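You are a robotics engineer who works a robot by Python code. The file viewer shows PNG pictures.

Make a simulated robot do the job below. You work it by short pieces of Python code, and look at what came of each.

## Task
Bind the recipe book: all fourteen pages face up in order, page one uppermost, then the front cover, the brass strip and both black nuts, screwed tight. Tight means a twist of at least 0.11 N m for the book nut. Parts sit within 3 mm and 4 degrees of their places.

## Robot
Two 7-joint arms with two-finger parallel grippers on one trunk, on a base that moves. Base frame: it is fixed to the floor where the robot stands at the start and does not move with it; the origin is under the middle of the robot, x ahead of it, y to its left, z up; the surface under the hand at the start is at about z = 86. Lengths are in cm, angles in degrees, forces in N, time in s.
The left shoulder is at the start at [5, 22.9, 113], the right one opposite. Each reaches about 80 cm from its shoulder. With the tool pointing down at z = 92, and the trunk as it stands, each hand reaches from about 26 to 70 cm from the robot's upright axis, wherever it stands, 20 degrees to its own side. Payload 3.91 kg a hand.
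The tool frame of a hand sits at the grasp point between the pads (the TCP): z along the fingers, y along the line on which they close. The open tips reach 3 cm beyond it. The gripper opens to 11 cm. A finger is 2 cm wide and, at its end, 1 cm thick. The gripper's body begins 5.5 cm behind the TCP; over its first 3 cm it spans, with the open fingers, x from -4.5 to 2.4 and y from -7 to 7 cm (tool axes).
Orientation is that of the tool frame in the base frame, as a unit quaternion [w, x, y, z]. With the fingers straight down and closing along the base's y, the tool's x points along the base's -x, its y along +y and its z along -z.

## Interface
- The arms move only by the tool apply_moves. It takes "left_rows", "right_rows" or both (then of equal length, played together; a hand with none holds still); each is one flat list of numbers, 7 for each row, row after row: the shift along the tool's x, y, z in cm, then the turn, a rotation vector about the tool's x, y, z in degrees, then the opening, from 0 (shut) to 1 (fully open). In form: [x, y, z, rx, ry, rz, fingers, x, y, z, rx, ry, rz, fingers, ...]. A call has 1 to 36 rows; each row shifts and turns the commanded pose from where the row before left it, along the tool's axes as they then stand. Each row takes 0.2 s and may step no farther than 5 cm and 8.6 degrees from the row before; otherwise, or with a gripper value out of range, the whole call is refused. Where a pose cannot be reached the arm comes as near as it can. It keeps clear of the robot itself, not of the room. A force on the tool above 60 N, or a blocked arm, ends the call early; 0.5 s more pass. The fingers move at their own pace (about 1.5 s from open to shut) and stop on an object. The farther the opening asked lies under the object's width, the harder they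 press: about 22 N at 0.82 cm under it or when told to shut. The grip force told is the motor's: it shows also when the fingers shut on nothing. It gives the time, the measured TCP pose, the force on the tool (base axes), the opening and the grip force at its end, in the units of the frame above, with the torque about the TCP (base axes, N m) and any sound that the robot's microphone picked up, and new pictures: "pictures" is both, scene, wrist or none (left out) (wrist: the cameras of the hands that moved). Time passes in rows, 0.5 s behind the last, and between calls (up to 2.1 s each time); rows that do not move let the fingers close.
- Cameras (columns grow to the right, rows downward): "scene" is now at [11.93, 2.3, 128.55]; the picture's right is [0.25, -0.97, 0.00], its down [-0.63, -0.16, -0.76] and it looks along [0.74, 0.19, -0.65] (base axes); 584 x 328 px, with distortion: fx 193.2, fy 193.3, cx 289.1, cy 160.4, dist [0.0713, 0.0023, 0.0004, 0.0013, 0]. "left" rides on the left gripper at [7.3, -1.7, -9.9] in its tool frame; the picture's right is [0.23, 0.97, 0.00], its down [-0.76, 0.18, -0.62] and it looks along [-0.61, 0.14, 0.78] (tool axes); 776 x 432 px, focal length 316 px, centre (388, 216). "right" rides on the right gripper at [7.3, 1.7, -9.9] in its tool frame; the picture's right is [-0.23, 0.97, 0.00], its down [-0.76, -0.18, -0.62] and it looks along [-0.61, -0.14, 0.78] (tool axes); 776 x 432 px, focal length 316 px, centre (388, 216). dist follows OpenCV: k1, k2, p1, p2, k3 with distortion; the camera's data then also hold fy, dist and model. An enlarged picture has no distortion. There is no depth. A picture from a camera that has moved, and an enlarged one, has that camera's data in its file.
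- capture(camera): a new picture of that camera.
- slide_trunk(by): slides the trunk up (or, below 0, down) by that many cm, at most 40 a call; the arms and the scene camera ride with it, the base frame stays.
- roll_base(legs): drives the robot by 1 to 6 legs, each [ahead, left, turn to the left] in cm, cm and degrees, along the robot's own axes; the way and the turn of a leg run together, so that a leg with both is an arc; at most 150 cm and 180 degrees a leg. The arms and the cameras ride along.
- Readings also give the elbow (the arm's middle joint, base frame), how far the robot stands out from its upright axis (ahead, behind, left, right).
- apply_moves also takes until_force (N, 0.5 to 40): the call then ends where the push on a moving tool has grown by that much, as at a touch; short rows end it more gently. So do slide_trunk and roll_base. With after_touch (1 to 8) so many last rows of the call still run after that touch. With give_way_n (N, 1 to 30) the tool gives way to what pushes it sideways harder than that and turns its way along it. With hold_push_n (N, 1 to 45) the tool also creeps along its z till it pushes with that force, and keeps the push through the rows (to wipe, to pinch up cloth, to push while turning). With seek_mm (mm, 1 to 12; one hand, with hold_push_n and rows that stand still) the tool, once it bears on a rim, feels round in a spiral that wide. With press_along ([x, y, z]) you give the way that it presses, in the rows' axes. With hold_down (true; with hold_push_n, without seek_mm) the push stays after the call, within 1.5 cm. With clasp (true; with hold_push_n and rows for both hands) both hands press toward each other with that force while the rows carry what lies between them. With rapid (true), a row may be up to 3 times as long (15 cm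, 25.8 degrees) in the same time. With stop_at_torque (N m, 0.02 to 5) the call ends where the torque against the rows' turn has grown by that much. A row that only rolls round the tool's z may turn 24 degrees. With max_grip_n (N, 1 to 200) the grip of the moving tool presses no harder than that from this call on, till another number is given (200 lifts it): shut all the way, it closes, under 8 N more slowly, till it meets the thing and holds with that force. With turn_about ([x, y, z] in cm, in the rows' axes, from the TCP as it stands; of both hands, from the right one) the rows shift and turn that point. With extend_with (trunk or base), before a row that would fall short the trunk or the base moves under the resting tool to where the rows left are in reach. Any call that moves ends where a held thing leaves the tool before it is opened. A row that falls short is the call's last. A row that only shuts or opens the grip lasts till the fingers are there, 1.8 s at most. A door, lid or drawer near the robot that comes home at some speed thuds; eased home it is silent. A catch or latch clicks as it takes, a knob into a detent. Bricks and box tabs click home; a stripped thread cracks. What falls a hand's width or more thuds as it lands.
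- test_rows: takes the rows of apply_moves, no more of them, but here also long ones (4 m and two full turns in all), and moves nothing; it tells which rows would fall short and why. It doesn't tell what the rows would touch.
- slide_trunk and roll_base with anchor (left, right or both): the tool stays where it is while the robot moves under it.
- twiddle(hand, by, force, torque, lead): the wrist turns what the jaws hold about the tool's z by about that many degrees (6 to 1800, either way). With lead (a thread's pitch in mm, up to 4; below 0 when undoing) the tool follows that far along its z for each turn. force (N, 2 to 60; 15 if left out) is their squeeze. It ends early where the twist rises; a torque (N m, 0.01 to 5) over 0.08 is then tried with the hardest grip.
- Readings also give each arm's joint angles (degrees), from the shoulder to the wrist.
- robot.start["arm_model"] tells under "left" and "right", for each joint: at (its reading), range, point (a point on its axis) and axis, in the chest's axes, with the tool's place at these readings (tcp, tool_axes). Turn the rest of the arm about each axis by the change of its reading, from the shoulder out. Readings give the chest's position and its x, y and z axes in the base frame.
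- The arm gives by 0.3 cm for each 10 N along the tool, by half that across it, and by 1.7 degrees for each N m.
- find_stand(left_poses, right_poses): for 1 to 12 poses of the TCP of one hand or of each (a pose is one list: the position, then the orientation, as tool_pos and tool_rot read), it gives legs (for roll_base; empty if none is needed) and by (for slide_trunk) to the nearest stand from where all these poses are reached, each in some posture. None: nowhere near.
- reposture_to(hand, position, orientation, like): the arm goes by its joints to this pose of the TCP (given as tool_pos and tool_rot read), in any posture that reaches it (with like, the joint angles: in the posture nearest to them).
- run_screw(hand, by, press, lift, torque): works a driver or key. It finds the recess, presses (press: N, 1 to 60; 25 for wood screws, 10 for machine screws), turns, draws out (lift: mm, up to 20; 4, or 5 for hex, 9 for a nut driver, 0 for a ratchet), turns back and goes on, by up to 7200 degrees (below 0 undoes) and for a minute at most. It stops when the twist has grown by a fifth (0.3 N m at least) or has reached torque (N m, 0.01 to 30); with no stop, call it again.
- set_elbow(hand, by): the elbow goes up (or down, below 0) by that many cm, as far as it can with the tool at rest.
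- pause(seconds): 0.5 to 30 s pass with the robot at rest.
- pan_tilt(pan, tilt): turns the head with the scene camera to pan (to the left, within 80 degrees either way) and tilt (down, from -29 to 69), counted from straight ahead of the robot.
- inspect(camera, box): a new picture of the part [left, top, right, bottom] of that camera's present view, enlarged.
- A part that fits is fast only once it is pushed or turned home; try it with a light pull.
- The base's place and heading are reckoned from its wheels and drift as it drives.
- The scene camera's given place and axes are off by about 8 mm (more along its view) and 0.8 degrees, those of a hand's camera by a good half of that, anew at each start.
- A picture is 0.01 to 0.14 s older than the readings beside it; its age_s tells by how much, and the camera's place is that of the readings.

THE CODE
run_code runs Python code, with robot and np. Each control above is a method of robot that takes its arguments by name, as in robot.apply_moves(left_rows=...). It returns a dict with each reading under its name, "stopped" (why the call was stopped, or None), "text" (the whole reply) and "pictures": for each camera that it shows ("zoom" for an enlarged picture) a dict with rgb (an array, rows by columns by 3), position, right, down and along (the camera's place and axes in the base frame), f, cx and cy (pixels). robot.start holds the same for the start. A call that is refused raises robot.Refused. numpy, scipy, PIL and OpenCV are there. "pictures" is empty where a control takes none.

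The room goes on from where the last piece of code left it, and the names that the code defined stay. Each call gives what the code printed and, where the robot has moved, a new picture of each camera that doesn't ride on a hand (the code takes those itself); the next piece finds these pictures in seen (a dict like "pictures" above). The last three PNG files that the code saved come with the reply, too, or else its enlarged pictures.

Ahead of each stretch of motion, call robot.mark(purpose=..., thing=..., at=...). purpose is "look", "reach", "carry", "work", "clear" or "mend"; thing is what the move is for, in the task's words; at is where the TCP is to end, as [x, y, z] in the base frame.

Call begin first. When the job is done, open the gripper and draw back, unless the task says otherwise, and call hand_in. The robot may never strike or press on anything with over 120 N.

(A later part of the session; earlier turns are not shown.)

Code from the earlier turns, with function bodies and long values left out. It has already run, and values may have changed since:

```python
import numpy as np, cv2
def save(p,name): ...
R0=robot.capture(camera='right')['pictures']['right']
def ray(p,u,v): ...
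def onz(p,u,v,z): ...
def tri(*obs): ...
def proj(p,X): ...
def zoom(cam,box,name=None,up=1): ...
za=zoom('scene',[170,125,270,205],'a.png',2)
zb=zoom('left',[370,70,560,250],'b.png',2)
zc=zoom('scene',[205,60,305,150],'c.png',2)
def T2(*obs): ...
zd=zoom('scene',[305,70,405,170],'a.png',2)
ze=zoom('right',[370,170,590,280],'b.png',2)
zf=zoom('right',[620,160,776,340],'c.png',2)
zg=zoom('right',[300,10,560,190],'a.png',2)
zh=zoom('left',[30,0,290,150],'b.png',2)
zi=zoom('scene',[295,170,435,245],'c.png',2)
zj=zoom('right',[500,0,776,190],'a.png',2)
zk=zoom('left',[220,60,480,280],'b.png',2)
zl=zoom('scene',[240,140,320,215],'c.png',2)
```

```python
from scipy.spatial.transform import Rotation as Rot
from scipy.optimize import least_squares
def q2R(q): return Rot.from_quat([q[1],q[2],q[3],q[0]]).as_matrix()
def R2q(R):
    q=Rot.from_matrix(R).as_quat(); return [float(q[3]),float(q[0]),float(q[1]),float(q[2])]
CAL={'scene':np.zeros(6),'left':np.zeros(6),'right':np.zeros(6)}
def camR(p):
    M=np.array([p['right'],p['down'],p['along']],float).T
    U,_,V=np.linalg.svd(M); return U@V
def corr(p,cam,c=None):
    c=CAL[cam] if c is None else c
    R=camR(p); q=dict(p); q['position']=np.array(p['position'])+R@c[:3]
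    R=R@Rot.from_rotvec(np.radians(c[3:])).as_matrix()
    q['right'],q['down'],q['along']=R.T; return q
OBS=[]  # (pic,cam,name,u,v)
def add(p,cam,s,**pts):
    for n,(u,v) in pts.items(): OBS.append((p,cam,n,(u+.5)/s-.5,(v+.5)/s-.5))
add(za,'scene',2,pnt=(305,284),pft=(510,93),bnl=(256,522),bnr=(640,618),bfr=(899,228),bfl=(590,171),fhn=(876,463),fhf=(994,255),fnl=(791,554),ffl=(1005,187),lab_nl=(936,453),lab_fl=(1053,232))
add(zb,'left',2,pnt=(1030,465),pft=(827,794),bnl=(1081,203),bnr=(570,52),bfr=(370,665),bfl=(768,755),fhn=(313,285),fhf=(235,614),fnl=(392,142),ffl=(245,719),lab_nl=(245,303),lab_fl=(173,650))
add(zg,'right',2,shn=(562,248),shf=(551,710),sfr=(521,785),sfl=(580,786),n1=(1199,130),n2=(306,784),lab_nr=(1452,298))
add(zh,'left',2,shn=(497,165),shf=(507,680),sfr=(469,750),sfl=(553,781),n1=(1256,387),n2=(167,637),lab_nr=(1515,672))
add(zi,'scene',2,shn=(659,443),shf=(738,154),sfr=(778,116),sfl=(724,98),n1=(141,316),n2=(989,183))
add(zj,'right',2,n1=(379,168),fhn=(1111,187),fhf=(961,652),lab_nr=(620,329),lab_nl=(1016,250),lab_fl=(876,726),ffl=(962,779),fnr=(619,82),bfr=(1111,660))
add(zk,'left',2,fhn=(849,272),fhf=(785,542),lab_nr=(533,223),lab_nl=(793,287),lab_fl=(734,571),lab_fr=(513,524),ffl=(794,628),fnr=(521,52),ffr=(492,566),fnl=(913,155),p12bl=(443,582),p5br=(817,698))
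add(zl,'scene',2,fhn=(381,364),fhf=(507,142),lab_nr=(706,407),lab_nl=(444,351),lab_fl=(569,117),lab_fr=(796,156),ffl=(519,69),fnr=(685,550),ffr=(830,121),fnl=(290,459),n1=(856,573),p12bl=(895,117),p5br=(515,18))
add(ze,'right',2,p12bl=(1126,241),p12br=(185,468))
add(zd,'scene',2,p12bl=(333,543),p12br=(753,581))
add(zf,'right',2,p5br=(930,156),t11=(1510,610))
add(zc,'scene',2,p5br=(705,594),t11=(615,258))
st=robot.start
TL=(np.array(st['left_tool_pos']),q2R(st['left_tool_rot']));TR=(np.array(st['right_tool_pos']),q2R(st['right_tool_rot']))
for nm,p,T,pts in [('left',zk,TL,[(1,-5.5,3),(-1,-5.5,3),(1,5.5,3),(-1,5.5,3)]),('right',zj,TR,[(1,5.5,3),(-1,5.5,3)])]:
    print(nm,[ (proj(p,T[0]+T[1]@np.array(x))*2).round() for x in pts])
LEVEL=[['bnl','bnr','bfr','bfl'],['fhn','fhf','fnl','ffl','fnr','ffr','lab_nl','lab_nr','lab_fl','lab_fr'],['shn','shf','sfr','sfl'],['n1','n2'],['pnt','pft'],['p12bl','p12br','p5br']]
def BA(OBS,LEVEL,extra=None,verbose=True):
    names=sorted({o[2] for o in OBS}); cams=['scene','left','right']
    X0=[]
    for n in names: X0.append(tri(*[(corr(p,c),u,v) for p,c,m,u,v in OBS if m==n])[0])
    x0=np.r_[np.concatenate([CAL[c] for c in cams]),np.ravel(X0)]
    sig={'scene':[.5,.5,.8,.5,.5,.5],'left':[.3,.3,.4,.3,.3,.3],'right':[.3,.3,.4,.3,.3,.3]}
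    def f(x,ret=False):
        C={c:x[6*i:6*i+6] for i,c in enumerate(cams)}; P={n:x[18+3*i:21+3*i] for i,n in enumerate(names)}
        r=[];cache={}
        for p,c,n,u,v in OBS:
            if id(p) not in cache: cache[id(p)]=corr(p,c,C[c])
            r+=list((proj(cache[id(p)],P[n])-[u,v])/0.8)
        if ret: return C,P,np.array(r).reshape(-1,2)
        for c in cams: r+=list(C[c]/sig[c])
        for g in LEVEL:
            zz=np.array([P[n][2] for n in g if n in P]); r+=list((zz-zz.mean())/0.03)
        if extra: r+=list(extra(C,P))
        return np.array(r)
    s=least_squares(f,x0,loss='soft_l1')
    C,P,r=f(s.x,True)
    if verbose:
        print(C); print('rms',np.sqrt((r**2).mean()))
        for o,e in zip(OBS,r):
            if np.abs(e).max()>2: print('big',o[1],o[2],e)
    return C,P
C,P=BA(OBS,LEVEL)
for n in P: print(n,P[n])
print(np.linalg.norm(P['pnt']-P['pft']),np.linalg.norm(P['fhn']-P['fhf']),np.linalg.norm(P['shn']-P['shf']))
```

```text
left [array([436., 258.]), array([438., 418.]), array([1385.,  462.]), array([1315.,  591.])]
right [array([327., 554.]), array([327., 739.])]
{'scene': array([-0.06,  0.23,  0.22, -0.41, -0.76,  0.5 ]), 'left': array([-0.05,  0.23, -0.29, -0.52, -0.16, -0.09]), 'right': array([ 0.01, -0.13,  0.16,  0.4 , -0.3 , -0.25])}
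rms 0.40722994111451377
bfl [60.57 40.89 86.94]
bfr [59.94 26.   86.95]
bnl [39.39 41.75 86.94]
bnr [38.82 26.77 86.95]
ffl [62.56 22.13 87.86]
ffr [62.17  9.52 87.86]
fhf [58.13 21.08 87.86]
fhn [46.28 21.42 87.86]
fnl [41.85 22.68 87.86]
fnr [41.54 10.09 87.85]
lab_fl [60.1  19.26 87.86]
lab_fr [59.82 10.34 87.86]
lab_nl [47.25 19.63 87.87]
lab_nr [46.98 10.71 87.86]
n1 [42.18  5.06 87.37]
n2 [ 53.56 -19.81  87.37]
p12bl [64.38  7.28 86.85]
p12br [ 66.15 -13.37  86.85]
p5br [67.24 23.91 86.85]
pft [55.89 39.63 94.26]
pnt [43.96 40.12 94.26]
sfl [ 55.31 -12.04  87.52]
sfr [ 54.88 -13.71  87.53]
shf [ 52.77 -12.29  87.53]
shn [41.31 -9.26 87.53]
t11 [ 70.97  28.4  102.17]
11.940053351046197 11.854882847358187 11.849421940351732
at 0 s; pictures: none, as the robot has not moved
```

```python
CAL.update(C)
def px(u,s=2): return (u+.5)/s-.5
def edge_from_len(p,a,b,L):
    o,d1=ray(p,px(a[0]),px(a[1]));_,d2=ray(p,px(b[0]),px(b[1]))
    e1=d1/-d1[2];e2=d2/-d2[2];h=L/np.linalg.norm(e1-e2); return o+h*e1,o+h*e2
pd=corr(zd,'scene')
for a,b in [((355,321),(838,354)),((360,273),(829,303)),((364,231),(820,255)),((368,186),(812,209)),((380,68),(791,87))]:
    A,B=edge_from_len(pd,a,b,20.72); print(A,B,np.degrees(np.arctan2(B[0]-A[0],A[1]-B[1])))
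pc=corr(zc,'scene')
for a,b in [((311,287),(690,356)),((346,247),(719,311)),((379,209),(747,268)),((499,69),(846,111))]:
    A,B=edge_from_len(pc,a,b,20.72); print(A,B,np.degrees(np.arctan2(B[0]-A[0],A[1]-B[1])))
zm=zoom('scene',[330,90,400,130],'a.png',2)
zn=zoom('right',[230,150,330,240],'b.png',1)
zo=zoom('scene',[100,0,280,130],'c.png',2)
```

```text
[64.6   7.25 99.53] [ 66.37 -13.39  99.53] 4.899788974973822
[ 67.62   7.51 100.39] [ 69.36 -13.14 100.39] 4.8025232925282895
[ 70.29   7.75 101.24] [ 72.35 -12.86 101.24] 5.70365456529898
[ 73.38   8.05 102.16] [ 75.26 -12.58 102.16] 5.195985478056458
[ 82.56   8.86 104.78] [ 84.03 -11.81 104.78] 4.0670617430406235
[70.39 44.31 99.64] [67.41 23.81 99.64] -8.28358164026454
[ 73.36  43.84 100.5 ] [ 70.32  23.34 100.5 ] -8.435399359753099
[ 76.25  43.35 101.38] [ 73.21  22.86 101.38] -8.44113927643712
[ 88.23  41.6  104.86] [ 85.15  21.11 104.86] -8.542669294186874
at 0 s; pictures: a.png, b.png, c.png
```

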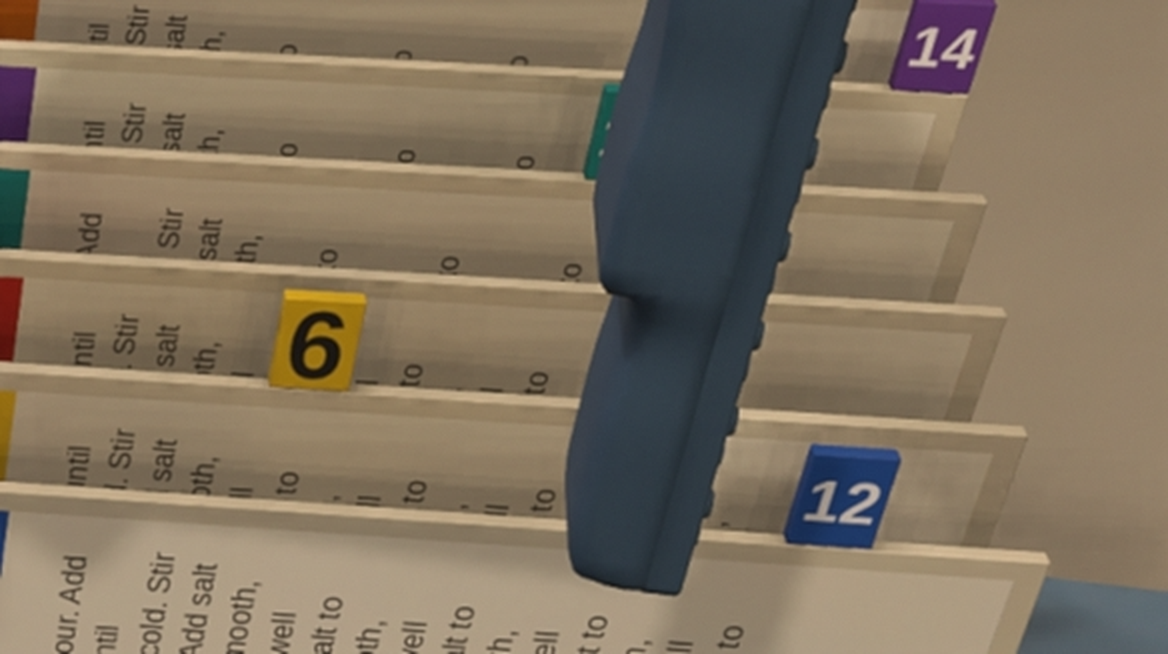

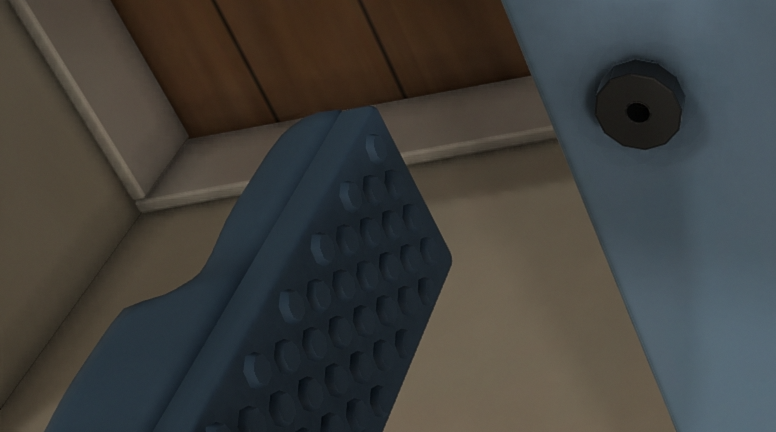

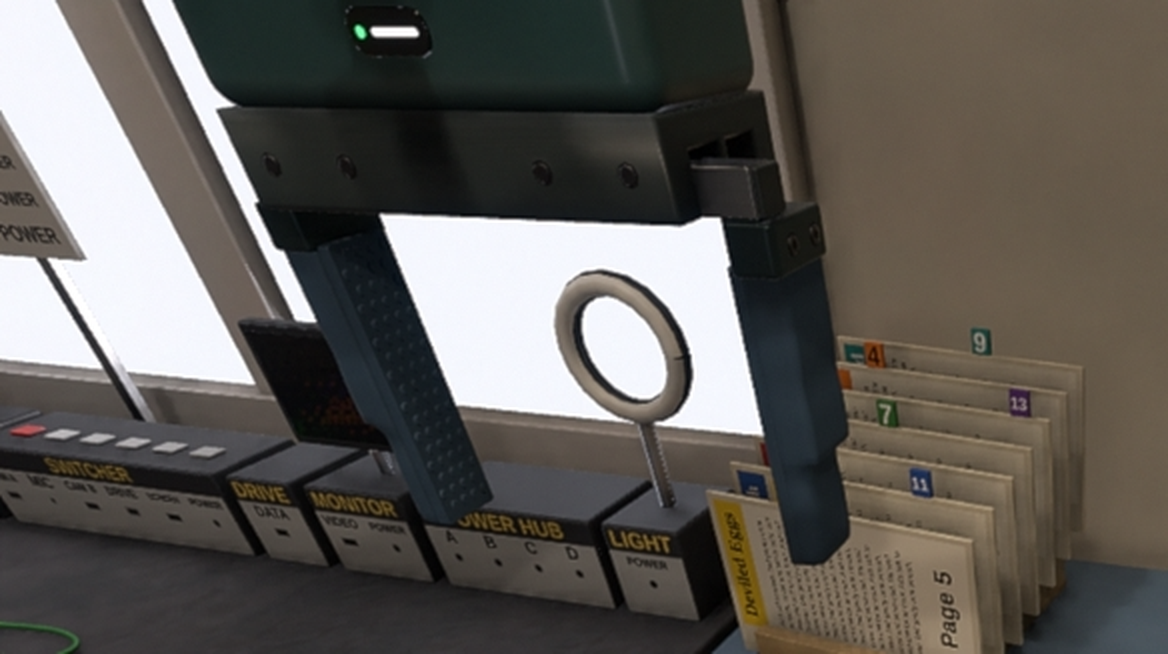

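```python
S0=corr(robot.start['pictures']['scene'],'scene')
for uv in [(217,284),(233,289),(75,238),(478,262),(446,254),(500,255),(520,310)]: print(uv,onz(S0,*uv,0))
for uv in [(154,193),(446,267),(403,127),(290,114)]: print('table',uv,onz(S0,*uv,86.1))
R0c=corr(R0,'right')
for uv in [(238,178),(310,168),(160,40)]: print('floor r',uv,onz(R0c,*uv,0))
def frame(z,y):
    z=np.array(z,float);z/=np.linalg.norm(z);y=np.array(y,float);y-=z*(y@z);y/=np.linalg.norm(y);return np.array([np.cross(y,z),y,z]).T
def pose(p,R): return [float(v) for v in p]+R2q(R)
for sg in (1,-1):
    ps=[pose((86.7,31.4,108),frame((0,0,-1),sg*np.array([.989,-.147,0]))),pose((83.4,-1.5,108),frame((0,0,-1),sg*np.array([.996,.085,0]))),pose((65.5,-3,99),frame((0,0,-1),sg*np.array([.996,.085,0]))),
    pose((50,29,97),frame((0,1,-.2),(0,0,-sg))),pose((50,29,91),frame((0,1,-.3),(0,0,-sg)))]
    print(robot.find_stand(right_poses=ps)['text'])
zoom('scene',[100,180,500,328],'a.png',2);
```

```text
(217, 284) [40.94 54.85  0.  ]
(233, 289) [40.84 44.74  0.  ]
(75, 238) [ 45.81 161.21   0.  ]
(478, 262) [ 92.86 -90.46   0.  ]
(446, 254) [ 92.8  -75.08   0.  ]
(500, 255) [ 101.2  -103.96    0.  ]
(520, 310) [ 72.75 -98.11   0.  ]
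table (154, 193) [37.27 48.21 86.1 ]
table (446, 267) [ 35.75 -22.21  86.1 ]
table (403, 127) [ 89.89 -23.71  86.1 ]
table (290, 114) [91.44 23.26 86.1 ]
floor r (238, 178) [ 91.94 -92.39   0.  ]
floor r (310, 168) [ 94.48 -57.93  -0.  ]
floor r (160, 40) [ 34.47 -90.33   0.  ]
legs: [[15.0, 22.5, 0.0], [0.0, 0.0, 60.0]]
by: 10.0
legs: [[15.0, 22.5, 0.0], [0.0, 0.0, 60.0]]
by: 10.0
at 0 s; pictures: scene, a.png
```

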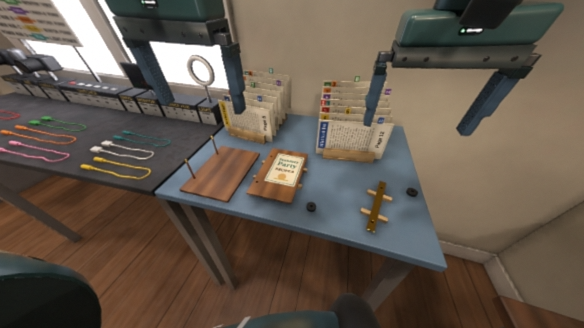

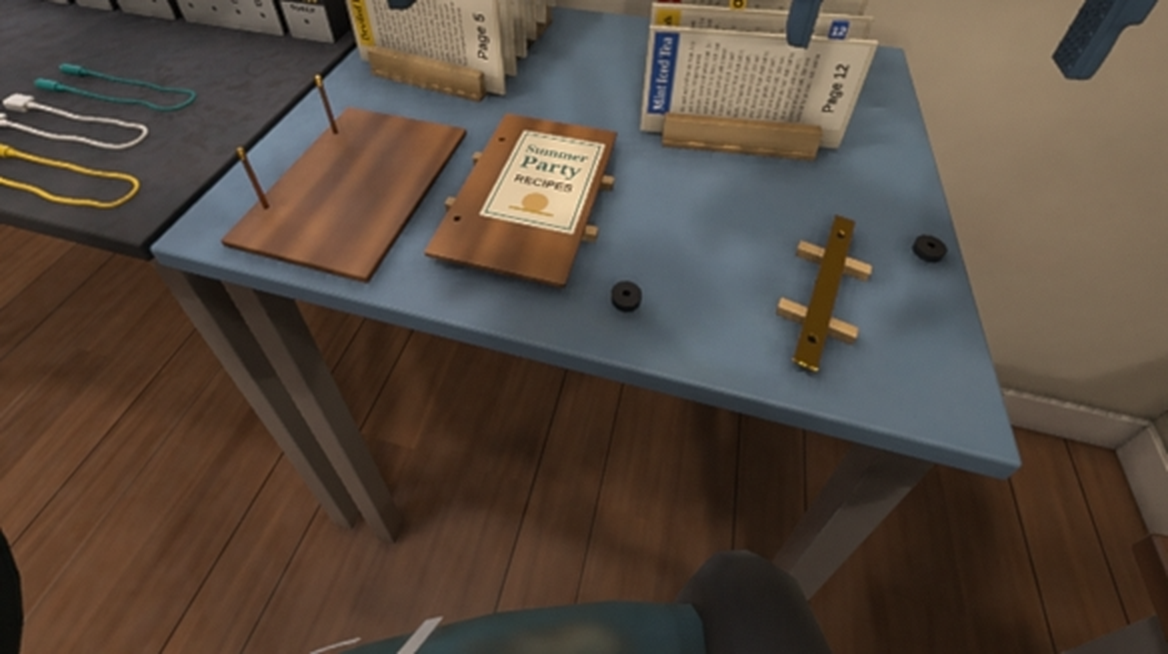

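```python
AM=robot.start['arm_model']
def FK(hand,q,full=False):
    m=AM[hand];R=np.eye(3);t=np.zeros(3);ax=[];pt=[]
    for i in range(7):
        a=np.array(m['axis'][i]);a/=np.linalg.norm(a);p=np.array(m['point'][i])
        ax.append(R@a);pt.append(R@p+t)
        Ri=Rot.from_rotvec(a*np.radians(q[i]-m['at'][i])).as_matrix()
        t=t+R@(p-Ri@p);R=R@Ri
    T=np.array(m['tool_axes']).T
    p=R@np.array(m['tcp'])+t
    return (p,R@T,np.array(ax),np.array(pt)) if full else (p,R@T)
def IK(hand,p,R,q0,it=60):
    rg=np.array(AM[hand]['range']);q=np.array(q0,float);mid=rg.mean(1);hw=(rg[:,1]-rg[:,0])/2
    for k in range(it):
        x,Q,ax,pt=FK(hand,q,True)
        e=np.r_[p-x,20*Rot.from_matrix(R@Q.T).as_rotvec()]
        J=np.vstack([np.cross(ax,x-pt).T,20*ax.T])
        Ji=J.T@np.linalg.inv(J@J.T+1.0*np.eye(6))
        s=(q-mid)/hw; g=-(s**7)*0.3
        dq=Ji@e+(np.eye(7)-np.linalg.pinv(J)@J)@g
        dq*=min(1,0.3/np.abs(dq).max())
        q=np.clip(q+np.degrees(dq),rg[:,0],rg[:,1])
        if np.linalg.norm(e)<0.02 and k>8: break
    x,Q,ax,pt=FK(hand,q,True)
    return q,np.linalg.norm(np.r_[p-x,20*Rot.from_matrix(R@Q.T).as_rotvec()]),np.min(np.minimum(q-rg[:,0],rg[:,1]-q)),pt[3]
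def Rz(a): return Rot.from_euler('z',a,degrees=True).as_matrix()
def tochest(st,p,R):
    M=Rz(st[2]).T; return M@(np.array(p)-[st[0],st[1],st[3]]),M@R
def interp(A,B,n):
    rv=Rot.from_matrix(B[1]@A[1].T).as_rotvec()
    return [(np.array(A[0])+(np.array(B[0])-A[0])*t,Rot.from_rotvec(rv*t).as_matrix()@A[1]) for t in np.arange(1,n+1)/n]
def cyc(sg):
    FR=frame((0,0,-1),sg*np.array([.996,.085,0]));FL=frame((0,0,-1),sg*np.array([.989,-.147,0]))
    B1=((50,29,99),frame((0,1,-.2),(0,0,-sg)));B2=((50,29,92),frame((0,1,-.3),(0,0,-sg)))
    return [('R6up',((83.4,-1.5,118),FR)),('R6',((83.4,-1.5,104),FR)),('R6up',((83.4,-1.5,118),FR)),('B1',B1),('B2',B2),('B3',((50,22,96),B2[1])),('L6up',((86.7,31.4,118),FL)),('L6',((86.7,31.4,104),FL)),('L6up',((86.7,31.4,118),FL)),('B1',B1),('R0',((65.5,-3,99),FR)),('L0',((69,34,99),FL))]
for stn in [(10,23,55,121),(13,22,60,121)]:
  for sg in (1,-1):
    print('stand',stn,'sg',sg)
    q=np.array(AM['right']['at']);cur=FK('right',q)
    for n,T in cyc(sg):
        T=tochest(stn,*T);w=0;mm=99
        for p,R in interp(cur,T,8):
            q,e,m,el=IK('right',p,R,q);w=max(w,e);mm=min(mm,m)
        cur=T;print(' ',n,q.round(),round(w,2),round(mm),(Rz(stn[2])@el+[stn[0],stn[1],stn[3]]).round())
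```

```text
stand (10, 23, 55, 121) sg 1
  R6up [ 13. 119. -36.  53. -55.  92. -89.] 3.46 0 [ 53.  -3. 135.]
  R6 [ 13. 113. -52.  63. -50.  70. -87.] 0.0 27 [ 55.  -4. 132.]
  R6up [  6. 123. -41.  53. -44.  87. -92.] 0.0 24 [ 53.  -2. 137.]
  B1 [  71.  114. -128.  137.   52.   29.  -93.] 0.01 7 [ 49. -12. 123.]
  B2 [  17.   97.  -89.  129.   74.   43. -114.] 0.0 8 [ 57.  -4. 123.]
  B3 [   2.  111.  -87.  132.   64.   58. -107.] 0.0 12 [ 56.  -3. 130.]
  L6up [-53. 138.  18.  30. -38.  94. -54.] 0.0 9 [ 60.  19. 134.]
  L6 [-60. 133.  15.  45. -38.  73. -50.] 0.0 6 [ 61.  17. 130.]
  L6up [-54. 137.  21.  30. -42.  94. -54.] 0.0 8 [ 60.  19. 133.]
  B1 [  78.  116. -133.  137.   46.   27.  -88.] 0.01 7 [ 48. -12. 122.]
  R0 [ 24. 136. -83. 111. -49.  39. -82.] 0.0 11 [ 46.  -6. 140.]
  L0 [-41. 121.  17.  99. -69.  60.  -7.] 0.0 12 [ 60.   9. 132.]
stand (10, 23, 55, 121) sg -1
  R6up [  33.  106.  -23.   54.  -85.  106. -172.] 31.78 0 [ 55.  -5. 129.]
  R6 [  77.  103.  -78.   64.  -87.   90. -172.] 31.46 0 [ 54.  -8. 123.]
  R6up [  33.  106.  -23.   54.  -85.  106. -172.] 31.78 0 [ 55.  -5. 129.]
  B1 [ 119.  147. -145.  137.  -59.   34. -172.] 24.8 0 [ 34. -14. 107.]
  B2 [ 124.  147. -147.  129.  -66.   34. -172.] 5.18 0 [ 35. -13. 106.]
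  B3 [ 112.  147. -137.  132.  -55.   47. -172.] 4.26 0 [ 33. -15. 110.]
  L6up [ 113.   51. -102.   32.  -88.  105. -172.] 19.32 0 [ 62.  17. 129.]
  L6 [  94.   60.  -93.   46.  -89.   92. -172.] 18.71 0 [ 63.  13. 122.]
  L6up [ 113.   51. -102.   32.  -88.  105. -172.] 19.32 0 [ 62.  17. 129.]
  B1 [ 119.  147. -145.  137.  -59.   34. -172.] 11.9 0 [ 34. -14. 107.]
  R0 [  83.  135.  -94.  111.  -89.   80. -172.] 25.31 0 [ 39. -16. 123.]
  L0 [  86.   75.  -91.   99.  -92.   86. -172.] 21.72 0 [ 61.   5. 120.]
stand (13, 22, 60, 121) sg 1
  R6up [ 33. 126. -54.  66. -57.  90. -84.] 4.45 0 [ 54.  -5. 136.]
  R6 [ 37. 121. -73.  75. -56.  69. -83.] 0.0 20 [ 55.  -6. 133.]
  R6up [ 29. 128. -55.  66. -52.  87. -86.] 0.0 19 [ 53.  -4. 137.]
  B1 [  89.  131. -145.  142.   27.   21.  -78.] 0.0 2 [ 46. -14. 120.]
  B2 [  11.   96.  -92.  133.   80.   52. -125.] 0.02 2 [ 62.  -1. 122.]
  B3 [  -6.  109.  -91.  135.   68.   67. -119.] 0.0 9 [ 62.   1. 129.]
  L6up [-33. 130.   8.  53. -45.  87. -44.] 0.0 9 [ 62.  14. 137.]
  L6 [-44. 123.  10.  63. -50.  70. -39.] 0.0 19 [ 64.  13. 132.]
  L6up [-34. 128.  13.  53. -49.  89. -43.] 0.0 19 [ 62.  14. 136.]
  B1 [  91.  133. -146.  142.   19.   20.  -70.] 0.0 1 [ 45. -14. 119.]
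  R0 [ 17. 143. -92. 117. -33.  29. -98.] 0.0 4 [ 50.  -1. 143.]
  L0 [-28. 115.   7. 109. -74.  61.   1.] 0.0 4 [ 64.   8. 132.]
stand (13, 22, 60, 121) sg -1
  R6up [  61.  115.  -49.   67.  -84.  107. -172.] 30.04 0 [ 55.  -8. 128.]
  R6 [  84.  116.  -84.   75.  -88.   91. -172.] 29.81 0 [ 54. -10. 122.]
  R6up [  61.  115.  -49.   67.  -84.  107. -172.] 30.04 0 [ 55.  -8. 128.]
  B1 [ 111.  147. -145.  142.  -58.   32. -172.] 23.2 0 [ 39. -14. 110.]
  B2 [ 117.  147. -147.  134.  -66.   30. -172.] 5.34 0 [ 40. -13. 108.]
  B3 [ 103.  147. -139.  137.  -53.   44. -172.] 7.84 0 [ 39. -15. 114.]
  L6up [ 121.   66. -106.   54.  -88.  107. -172.] 15.05 0 [ 65.  12. 128.]
  L6 [  95.   73.  -94.   64.  -89.   92. -172.] 14.73 0 [ 66.  10. 122.]
  L6up [ 121.   66. -106.   54.  -87.  107. -172.] 15.05 0 [ 65.  12. 128.]
  B1 [ 111.  147. -145.  142.  -58.   32. -172.] 8.92 0 [ 39. -14. 110.]
  R0 [  81.  147.  -96.  117.  -88.   77. -172.] 25.49 0 [ 39. -16. 125.]
  L0 [  68.   83.  -72.  109.  -94.   87. -172.] 21.65 0 [ 65.   4. 119.]
at 0 s; pictures: none, as the robot has not moved
```

```python
D=frame((0,0,-1),(0,1,0))
for x in (75,80,85,90,95,100):
    for yc in (13,):
        print(x,yc,robot.find_stand(right_poses=[pose((x,yc-23,100),D)],left_poses=[pose((x,yc+23,100),D)])['text'].replace('\n',' '))
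for x in (85,90,95,100,105):
    for y in (10,31,50):
        print('r',x,y,robot.find_stand(right_poses=[pose((x,y,104),D)])['text'].replace('\n',' '))
```

```text
75 13 legs: [[22.5, 15.0, 0.0]] by: 0.0
80 13 legs: [[22.5, 15.0, 0.0]] by: 0.0
85 13 legs: [[22.5, 15.0, 0.0]] by: 0.0
90 13 legs: None by: None
95 13 legs: None by: None
100 13 legs: None by: None
r 85 10 legs: [[15.0, 15.0, 0.0], [0.0, 0.0, 60.0]] by: 0.0
r 85 31 legs: [[15.0, 22.5, 0.0], [0.0, 0.0, 60.0]] by: 10.0
r 85 50 legs: [[15.0, 22.5, 0.0], [0.0, 0.0, 90.0]] by: 10.0
r 90 10 legs: [[15.0, 15.0, 0.0], [0.0, 0.0, 60.0]] by: 10.0
r 90 31 legs: [[15.0, 22.5, 0.0], [0.0, 0.0, 90.0]] by: 10.0
r 90 50 legs: [[15.0, 22.5, 0.0], [0.0, 0.0, 90.0]] by: 10.0
r 95 10 legs: [[15.0, 15.0, 0.0], [0.0, 0.0, 60.0]] by: 10.0
r 95 31 legs: [[15.0, 22.5, 0.0], [0.0, 0.0, 90.0]] by: 10.0
r 95 50 legs: None by: None
r 100 10 legs: None by: None
r 100 31 legs: None by: None
r 100 50 legs: None by: None
r 105 10 legs: None by: None
r 105 31 legs: None by: None
r 105 50 legs: None by: None
at 0 s; pictures: scene
```

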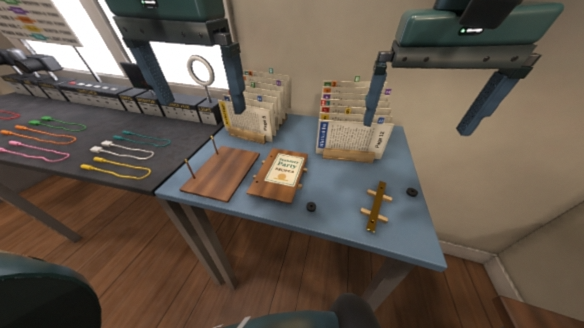

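```python
def rows_from(cur,poses,grips):
    p,R=cur;out=[]
    if np.isscalar(grips): grips=[grips]*len(poses)
    for (p2,R2),g in zip(poses,grips):
        out+=list(R.T@(np.array(p2)-p))+list(np.degrees(Rot.from_matrix(R.T@R2).as_rotvec()))+[g]
        p,R=np.array(p2,float),R2
    return [float(v) for v in out]
def bookR(th,yaw=-2.3):
    t=np.radians(th); return Rz(yaw)@frame((0,np.cos(t),-np.sin(t)),(0,-np.sin(t),-np.cos(t)))
FR=frame((0,0,-1),[.996,.085,0]);FL=frame((0,0,-1),[.989,-.147,0])
def bookseq(): return [((50,29,99),bookR(10)),((50,29,93),bookR(10)),((50,27,90.5),bookR(38)),((50,22,98),bookR(45))]
def rk(p,F): return [((p[0],p[1],p[2]+6),F),(p,F),((p[0],p[1],p[2]+14.5),F)]
seq=[((60,10,115),Rz(30)@FR)]+rk((77.5,-2,102.5),FR)+bookseq()+rk((86.7,31.4,104.3),FL)+bookseq()+rk((83.4,-1.5,104.3),FR)+bookseq()+rk((69,34,99),FL)+bookseq()+rk((65.5,-3,99),FR)+bookseq()[:3]
for stn in [(13,22,60,123),(11,22,60,124),(13,22.5,50,124)]:
    ps=[]
    for p,R in seq:
        a,b=tochest(stn,p,R); ps.append((a+[0,0,112.93],b))
    r=robot.test_rows(right_rows=rows_from(TR,ps[:18],.15)); print(stn,r['text'])
    r=robot.test_rows(right_rows=rows_from(TR,[ps[0]]+ps[18:],.15)); print(stn,r['text'])
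```

```text
(13, 22, 60, 123) right hand would fall short: row 5, 8, 9, 15, 16 (row 5: joint 3 at its end (1 is at the shoulder); short by 1.5 cm and 4.0 degrees; another posture of the arm reaches the last pose; with extend_with the robot looks for a place from which the rows are in reach)
(13, 22, 60, 123) right hand would fall short: row 2, 5, 6, 9, 12, 13, 15, 16 (row 2: joint 3 at its end (1 is at the shoulder); short by 1.0 cm and 5.0 degrees; another posture of the arm reaches the last pose; with extend_with the robot looks for a place from which the rows are in reach)
(11, 22, 60, 124) right hand would fall short: row 5, 8, 15 (row 5: joint 3 at its end (1 is at the shoulder); short by 1.5 cm and 4.0 degrees; another posture of the arm reaches the last pose; with extend_with the robot looks for a place from which the rows are in reach)
(11, 22, 60, 124) right hand would fall short: row 2, 5, 6, 12, 15, 16 (row 2: joint 3 at its end (1 is at the shoulder); short by 1.0 cm and 5.0 degrees; another posture of the arm reaches the last pose; with extend_with the robot looks for a place from which the rows are in reach)
(13, 22.5, 50, 124) right hand would fall short: row 5, 8, 9, 15, 16 (row 5: joint 3 at its end (1 is at the shoulder); short by 3.0 cm and 8.0 degrees; another posture of the arm reaches the last pose; with extend_with the robot looks for a place from which the rows are in reach)
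(13, 22.5, 50, 124) right hand would fall short: row 5, 6, 7, 8, 10, 12, 13, 14, 15, 16, 17 (row 5: joint 4, 7 at its end (1 is at the shoulder); short by 3.8 cm and 3.0 degrees; another posture of the arm reaches the last pose; with extend_with the robot looks for a place from which the rows are in reach)
at 0 s; pictures: scene
```

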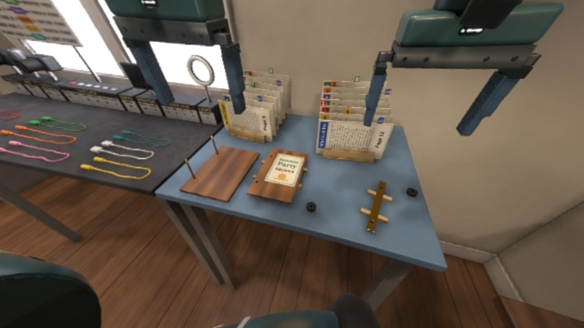

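```python
import time,re
def stand_from_sh(sx,sy,h,z):
    a=np.array([sx,sy,0])-Rz(h)@[5,-22.9,0]; return (a[0],a[1],h,z)
def teststand(stn,seq):
    ps=[]
    for p,R in seq:
        a,b=tochest(stn,p,R); ps.append((a+[0,0,112.93],b))
    return robot.test_rows(right_rows=rows_from(TR,ps,.15))['text']
def bookseq(): return [((50,29,99),bookR(10)),((50,29,93),bookR(10)),((50,27,90.5),bookR(35)),((50,23,97),bookR(40))]
s1=[((60,10,115),Rz(30)@FR)]+rk((77.5,-2,102.5),FR)+bookseq()+rk((86.7,31.4,104.3),FL)+bookseq()+rk((83.4,-1.5,104.3),FR)+bookseq()[:2]
t0=time.time()
for sx,sy in [(29.5,20),(30.5,15),(32,24)]:
  for h in (45,60,75):
    for z in (121,127.5):
        stn=stand_from_sh(sx,sy,h,z)
        print(np.round(stn,1),teststand(stn,s1)[:150])
print(time.time()-t0)
```

```text
[  9.8  32.7  45.  121. ] right hand would fall short: row 1, 2, 3, 4, 5, 6, 7 (row 1: joint 1, 6 at its end (1 is at the shoulder); short by 17.4 cm and 35.0 degrees; another 
[  9.8  32.7  45.  127.5] right hand would fall short: row 10 (row 10: joint 1, 2 at its end (1 is at the shoulder); short by 2.3 cm and 0.0 degrees; another posture of the arm
[  7.2  27.1  60.  121. ] right hand would fall short: row 1, 2, 3, 4, 5, 6 (row 1: joint 1, 6 at its end (1 is at the shoulder); short by 24.7 cm and 51.0 degrees; another pos
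[  7.2  27.1  60.  127.5] right hand would fall short: row 5, 6, 7 (row 5: joint 2, 3 at its end (1 is at the shoulder); short by 0.6 cm and 1.0 degrees; another posture of the
Traceback (most recent call last):
  File "code13", line 17, in <module>
    print(np.round(stn,1),teststand(stn,s1)[:150])
                          ~~~~~~~~~^^^^^^^^
  File "code13", line 9, in teststand
    return robot.test_rows(right_rows=rows_from(TR,ps,.15))['text']
           ~~~~~~~~~~~~~~~^^^^^^^^^^^^^^^^^^^^^^^^^^^^^^^^^
Refused: row 20 goes too far
at 0 s; pictures: scene
```

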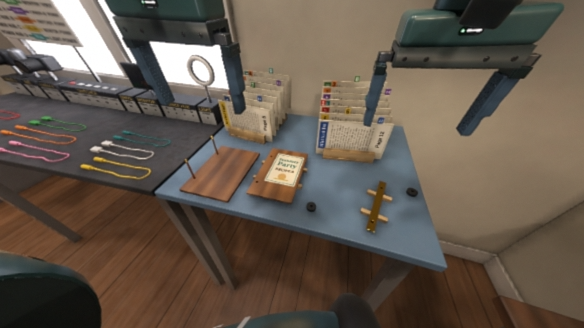

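```python
def _rod(a,t):
    K=np.array([[0,-a[2],a[1]],[a[2],0,-a[0]],[-a[1],a[0],0]]);return np.eye(3)+np.sin(t)*K+(1-np.cos(t))*K@K
_M={h:([np.array(a)/np.linalg.norm(a) for a in AM[h]['axis']],np.array(AM[h]['point']),np.array(AM[h]['at']),np.array(AM[h]['tcp']),camR(dict(right=AM[h]['tool_axes'][0],down=AM[h]['tool_axes'][1],along=AM[h]['tool_axes'][2]))) for h in AM}
def FK(hand,q,full=False):
    A,Pt,at,tcp,T=_M[hand];R=np.eye(3);t=np.zeros(3);ax=np.zeros((7,3));pt=np.zeros((7,3))
    for i in range(7):
        ax[i]=R@A[i];pt[i]=R@Pt[i]+t
        Ri=_rod(A[i],np.radians(q[i]-at[i]));t=t+R@(Pt[i]-Ri@Pt[i]);R=R@Ri
    p=R@tcp+t
    return (p,R@T,ax,pt) if full else (p,R@T)
def logR(R): return cv2.Rodrigues(R)[0].ravel()
def stepIK(hand,p,R,q,n=3,lam=.05):
    for k in range(n):
        x,Q,ax,pt=FK(hand,q,True);e=np.r_[p-x,20*logR(R@Q.T)]
        J=np.vstack([np.cross(ax,x-pt).T,20*ax.T]);dq=J.T@np.linalg.solve(J@J.T+lam*np.eye(6),e)
        q=q+np.degrees(dq*min(1,.4/max(1e-9,np.abs(dq).max())))
        if np.linalg.norm(e)<.01: break
    return q,np.linalg.norm(e),J,pt
def wrap(q): return (q+180)%360-180
def margin(hand,q):
    rg=np.array(AM[hand]['range']);return np.min(np.minimum(q-rg[:,0],rg[:,1]-q))
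def variants(q):
    out=[]
    for s in (0,1):
        a=q.copy()
        if s: a[0]+=180;a[1]=180-a[1];a[2]+=180
        for w in (0,1):
            b=a.copy()
            if w: b[4]+=180;b[5]*=-1;b[6]+=180
            out.append(wrap(b))
    return out
def manifold(hand,p,R,step=8,N=140):
    q=None
    for seed in ([30,100,-60,90,-50,60,-90],[60,40,-20,90,50,40,0],AM[hand]['at']):
        q,e,J,pt=stepIK(hand,p,R,np.array(seed,float),60)
        if e<.05 and 0<wrap(q)[3]<180: break
    else: return []
    out=[];prev=None;q0=q.copy()
    for i in range(N):
        n=np.linalg.svd(J)[2][-1]
        if prev is not None and n@prev<0:n=-n
        prev=n;q,e,J,pt=stepIK(hand,p,R,q+step*n,4)
        if e<.1:
            for v in variants(q): out.append((margin(hand,v),v,pt[3]))
        if i>10 and np.abs(wrap(q-q0)).max()<step*.7: break
    return out
keys={'R0':((65.5,-3,99),FR),'R0up':((65.5,-3,113.5),FR),'R6up':((83.4,-1.5,118.5),FR),'R6':((83.4,-1.5,104.3),FR),'L0':((69,34,99),FL),'L6':((86.7,31.4,104.3),FL),'L6up':((86.7,31.4,118.5),FL),'B1':((50,29,99),bookR(10)),'B2':((50,29,93),bookR(10)),'B3':((50,27,90.5),bookR(35)),'B4':((50,23,97),bookR(40))}
def report(stn,keys=keys,hand='right'):
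    print('stand',np.round(stn,1))
    for n,T in keys.items():
        m=manifold(hand,*tochest(stn,*T))
        if not m: print('  ',n,'none');continue
        def mg(x):
            rg=np.array(AM[hand]['range']);d=np.minimum(x[1]-rg[:,0],rg[:,1]-x[1]);return np.min(np.delete(d,3))
        b=max(m,key=mg); print('  ',n,round(mg(b)),b[1].round(),(Rz(stn[2])@b[2]+[stn[0],stn[1],stn[3]]).round())
t0=time.time()
for stn in [stand_from_sh(30,19,45,126),stand_from_sh(31,17,60,126),stand_from_sh(31,17,80,126)]: report(stn)
print(time.time()-t0)
print(onz(corr(robot.start['pictures']['scene'],'scene'),234,289,0))
```

```text
stand [ 10.3  31.7  45.  126. ]
   R0 41 [ 92.  29. 105.  99. -89. -74.   1.] [ 60.  25. 126.]
   R0up 43 [ 123.   25.   90.  100. -118.  -72.    9.] [ 57.  24. 141.]
   R6up 33 [ 135.   46.  113.   42.   27.   82. -126.] [ 57.  13. 140.]
   R6 42 [-23. 103. -13.  49. -55.  73. -96.] [ 54.   1. 131.]
   L0 39 [  90.   72. -104.   99.  -92.   76.   -9.] [ 59.   7. 125.]
   L6 35 [ 95.  12. 108.  44.  73.  80. -90.] [ 57.  34. 128.]
   L6up 26 [113.  16. 118.  37.  50.  89. -84.] [ 57.  31. 137.]
   B1 48 [  16.   99.  -89.  125.   56.   51. -100.] [ 51.  -3. 129.]
   B2 58 [  -7.   89.  -68.  114.   55.   53. -102.] [ 52.  -3. 123.]
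   B3 50 [  17.   97.  -88.  124.   68.   25. -110.] [ 52.  -3. 128.]
   B4 32 [ 20. 115. -90. 134.  53.  23. -92.] [ 48.  -4. 136.]
stand [  8.7  24.1  60.  126. ]
   R0 45 [ 122.   46.  102.  104. -106.  -52.    3.] [ 60.  20. 136.]
   R0up 43 [ 127.   34.   80.  105. -117.  -72.    8.] [ 57.  25. 141.]
   R6up 32 [ 136.   49.   89.   51.   45.   83. -133.] [ 59.  16. 140.]
   R6 42 [ 110.   54.  103.   56. -117.  -73.   40.] [ 62.  18. 131.]
   L0 40 [  92.   84. -106.  100.  -92.   75.   -5.] [ 60.   6. 126.]
   L6 37 [ 97.  24. 110.  47.  70.  78. -89.] [ 57.  34. 129.]
   L6up 28 [119.  28. 119.  40.  41.  86. -81.] [ 57.  30. 138.]
   B1 46 [   8.  101.  -90.  127.   72.   62. -113.] [ 57.   1. 130.]
   B2 52 [ -12.   90.  -72.  117.   71.   63. -113.] [ 58.   2. 124.]
   B3 49 [  8.  98. -88. 126. -91. -38.  56.] [ 58.   1. 128.]
   B4 31 [   6.  116.  -90.  136.   82.   38. -115.] [ 55.   2. 138.]
stand [  7.6  16.1  80.  126. ]
   R0 52 [118.  62.  91. 104. -97. -62.   1.] [ 61.  23. 132.]
   R0up 38 [ 131.   51.   64.  105. -112.  -77.    6.] [ 58.  25. 139.]
   R6up 26 [ -17.  121. -120.   51.   42.   82. -132.] [ 59.  15. 140.]
   R6 41 [ 129.   72.   82.   56. -117.  -73.   40.] [ 62.  18. 131.]
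   L0 44 [ 66. 103. -86. 100. -88.  70.  -5.] [ 60.   7. 128.]
   L6 38 [-27.  99.   0.  47. -65.  77. -46.] [ 62.  16. 129.]
   L6up 32 [133.  46. 114.  40.  28.  83. -77.] [ 57.  28. 139.]
   B1 35 [  17.  102. -112.  127.   82.   80. -117.] [ 61.  10. 130.]
   B2 32 [ -31.   89.  -65.  117.   85.   83. -118.] [ 61.  11. 124.]
   B3 48 [  -6.   99.  -89.  126.   99.   61. -122.] [ 62.  12. 129.]
   B4 34 [ 136.   64.  109.  136.   97.   78. -115.] [ 61.  21. 134.]
1.6519513130187988
[40.96 44.19  0.  ]
at 0 s; pictures: none, as the robot has not moved
```

```python
via=[((68,38,118),Rz(5)@D)]
sA=via+rk((77.5,-2,102.5),FR)+bookseq()+rk((80.8,32.3,102.6),FL)+bookseq()+rk((65.5,-3,99),FR)+bookseq()[:2]
sB=via+rk((86.7,31.4,104.3),FL)+bookseq()+rk((83.4,-1.5,104.3),FR)+bookseq()+rk((69,34,99),FL)+bookseq()[:2]
for stn in [(10,31,45,126),(11,29,45,126),(12,29,42,125),(11,29,45,123),(12,26,45,126)]:
    print(stn,(Rz(stn[2])@[5,-22.9,0]+[stn[0],stn[1],0]))
    for s in (sA,sB):
        try: print('   ',teststand(stn,s)[:170])
        except Exception as e: print(e)
```

```text
(10, 31, 45, 126) [29.73 18.34  0.  ]
    right hand would fall short: row 5 (row 5: joint 3 at its end (1 is at the shoulder); short by 1.9 cm and 5.0 degrees; another posture of the arm reaches the last pose; w
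    every row is in reach
(11, 29, 45, 126) [30.73 16.34  0.  ]
    every row is in reach
    every row is in reach
(12, 29, 42, 125) [31.04 15.33  0.  ]
    every row is in reach
    every row is in reach
(11, 29, 45, 123) [30.73 16.34  0.  ]
    right hand would fall short: row 5 (row 5: joint 3 at its end (1 is at the shoulder); short by 0.7 cm and 2.0 degrees; another posture of the arm reaches the last pose; w
    every row is in reach
(12, 26, 45, 126) [31.73 13.34  0.  ]
    right hand would fall short: row 9, 10, 11, 12, 13, 16, 17, 18, 19, 20 (row 9: joint 7 at its end (1 is at the shoulder); short by 11.2 cm and 32.0 degrees; another postu
    every row is in reach
at 0 s; pictures: scene
```

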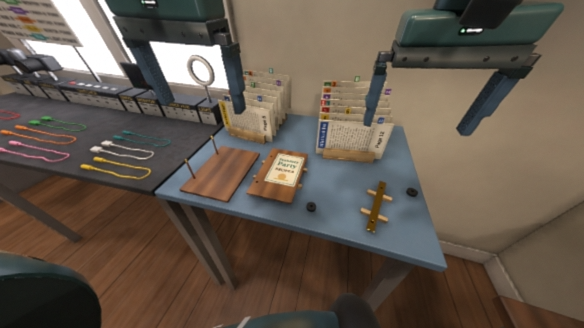

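```python
robot.mark(purpose='reach',thing='pages in the racks',at=[46,51,129])
r=robot.slide_trunk(by=13); print(r['text'])
U1={'s':zoom('scene',[165,140,325,240]),'s2':zoom('scene',[290,140,450,250]),'l':robot.capture(camera='left')['pictures']['left'],'r':robot.capture(camera='right')['pictures']['right'],'S':robot.capture(camera='scene')['pictures']['scene']}
th=np.radians(44.1);V=np.array([[np.sin(th),-(1-np.cos(th))],[1-np.cos(th),np.sin(th)]])/th
a,l=np.linalg.solve(V,[11.2,28.8]);print(a,l)
r=robot.roll_base(legs=[[float(a),float(l),44.1]]); print(r['text'])
```

```text
clock: 2.2
left_tool_pos: [35.46, 21.78, 131.5]
left_tool_rot: [0.001, 0.001, 1.0, -0.002]
left_wrist_force: [0.0, 0.5, -0.3]
left_ft_torque: [-0.01, -0.02, 0.0]
left_gripper_width: 10.99
left_finger_force: 0.0
left_joint angles: [-18.4, 137.5, 47.3, 108.1, 138.2, -91.3, 46.5]
left_elbow: [13.75, 42.8, 148.36]
right_tool_pos: [40.79, -8.7, 128.89]
right_tool_rot: [0.0, 0.001, 1.0, 0.0]
right_wrist_force: [0.5, 1.0, 0.8]
right_ft_torque: [-0.03, -0.01, 0.0]
right_gripper_width: 11.0
right_finger_force: 0.1
right_joint angles: [105.9, 25.1, -69.3, 94.6, -71.7, 115.2, -103.6]
right_elbow: [32.63, -34.38, 134.69]
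trunk travel left (down, up): [-48.0, 2.3]
robot x, y, heading: [0.05, 0.18, -0.1]
stands out: [45.3, 29.5, 50.1, 41.1]
chest position: [0.04, -0.09, 125.99]
chest axes: [[1.0, 0.0, -0.0002], [0.0, 1.0, 0.0], [0.0002, 0.0, 1.0]]
head pan, tilt: [14.3, 40.2]
21.725073123672654 23.05368007249503
clock: 4.9
left_tool_pos: [21.34, 69.21, 131.5]
left_tool_rot: [0.002, -0.374, 0.927, 0.0]
left_wrist_force: [0.1, 0.4, -0.9]
left_ft_torque: [0.0, -0.01, 0.01]
left_gripper_width: 10.99
left_finger_force: 0.0
left_joint angles: [-18.4, 137.6, 47.3, 108.0, 138.3, -91.4, 46.5]
left_elbow: [-8.63, 69.15, 148.35]
right_tool_pos: [46.3, 50.94, 129.07]
right_tool_rot: [-0.001, -0.374, 0.928, 0.001]
right_wrist_force: [-0.1, 0.2, 0.7]
right_ft_torque: [0.02, -0.03, -0.01]
right_gripper_width: 11.0
right_finger_force: 0.0
right_joint angles: [106.0, 25.1, -69.3, 94.6, -71.6, 115.3, -103.6]
right_elbow: [58.25, 26.82, 134.77]
trunk travel left (down, up): [-48.0, 2.3]
robot x, y, heading: [11.26, 29.01, 44.1]
stands out: [45.2, 29.5, 50.0, 41.2]
chest position: [10.99, 28.82, 125.95]
chest axes: [[0.7205, 0.6935, 0.0004], [-0.6935, 0.7205, 0.0007], [0.0002, -0.0008, 1.0]]
head pan, tilt: [14.3, 40.2]
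at 5 s; pictures: scene, 074_zoom.png, 075_zoom.png
```

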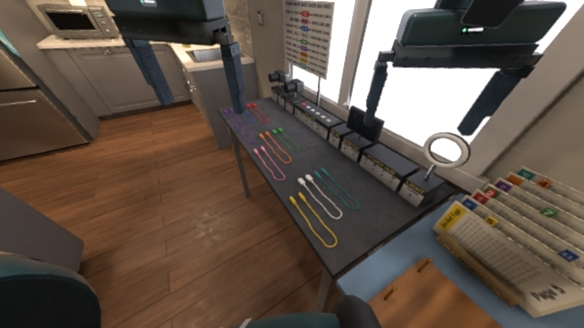

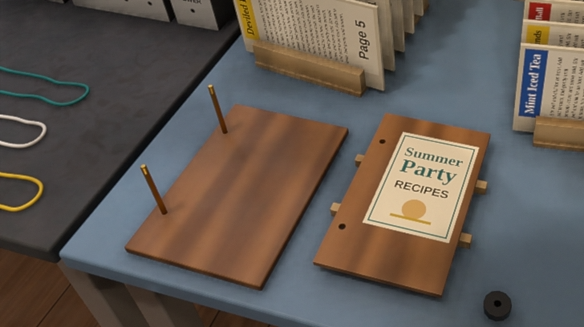

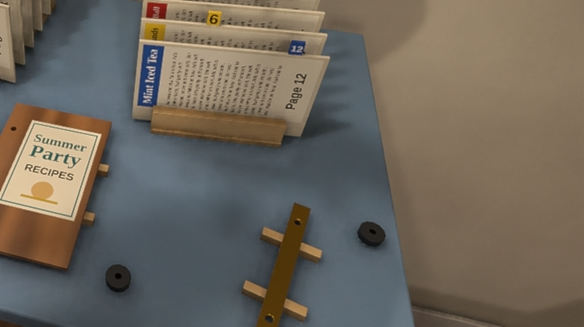

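```python
robot.mark(purpose='look',thing='back cover and page racks',at=[46.3,50.9,129])
r=robot.pan_tilt(pan=-46,tilt=48); ST=r
S1=r['pictures']['scene'];print({k:v for k,v in S1.items() if k!='rgb'})
def zoomat(cam,X,w,name=None,up=2,base=None):
    base=base or robot.capture(camera=cam)['pictures'][cam]
    u,v=proj(corr(base,cam),X);H,W=base['rgb'].shape[:2];h=w*H/W
    l=np.clip(u-w/2,0,W-w);t=np.clip(v-h/2,0,H-h)
    return zoom(cam,[round(l),round(t),round(l+w),round(t+h)],name,up)
y1=zoomat('scene',(51,26,88),190,'a.png',base=S1)
y2=zoomat('scene',(77,33,98),130,'b.png',base=S1)
y3=zoomat('scene',(73,-2,96),150,'c.png',base=S1)
```

```text
{'position': array([ 21.61,  30.73, 140.29]), 'right': array([-0.03, -1.  ,  0.  ]), 'down': array([-0.74,  0.03, -0.67]), 'along': array([ 0.67, -0.02, -0.74]), 'f': 193.2, 'cx': 289.1, 'cy': 160.4, 'fy': 193.3, 'dist': array([0.07, 0.  , 0.  , 0.  , 0.  ]), 'model': 'radial', 'age_s': 0.032}
at 7 s; pictures: scene, a.png, b.png, c.png
```

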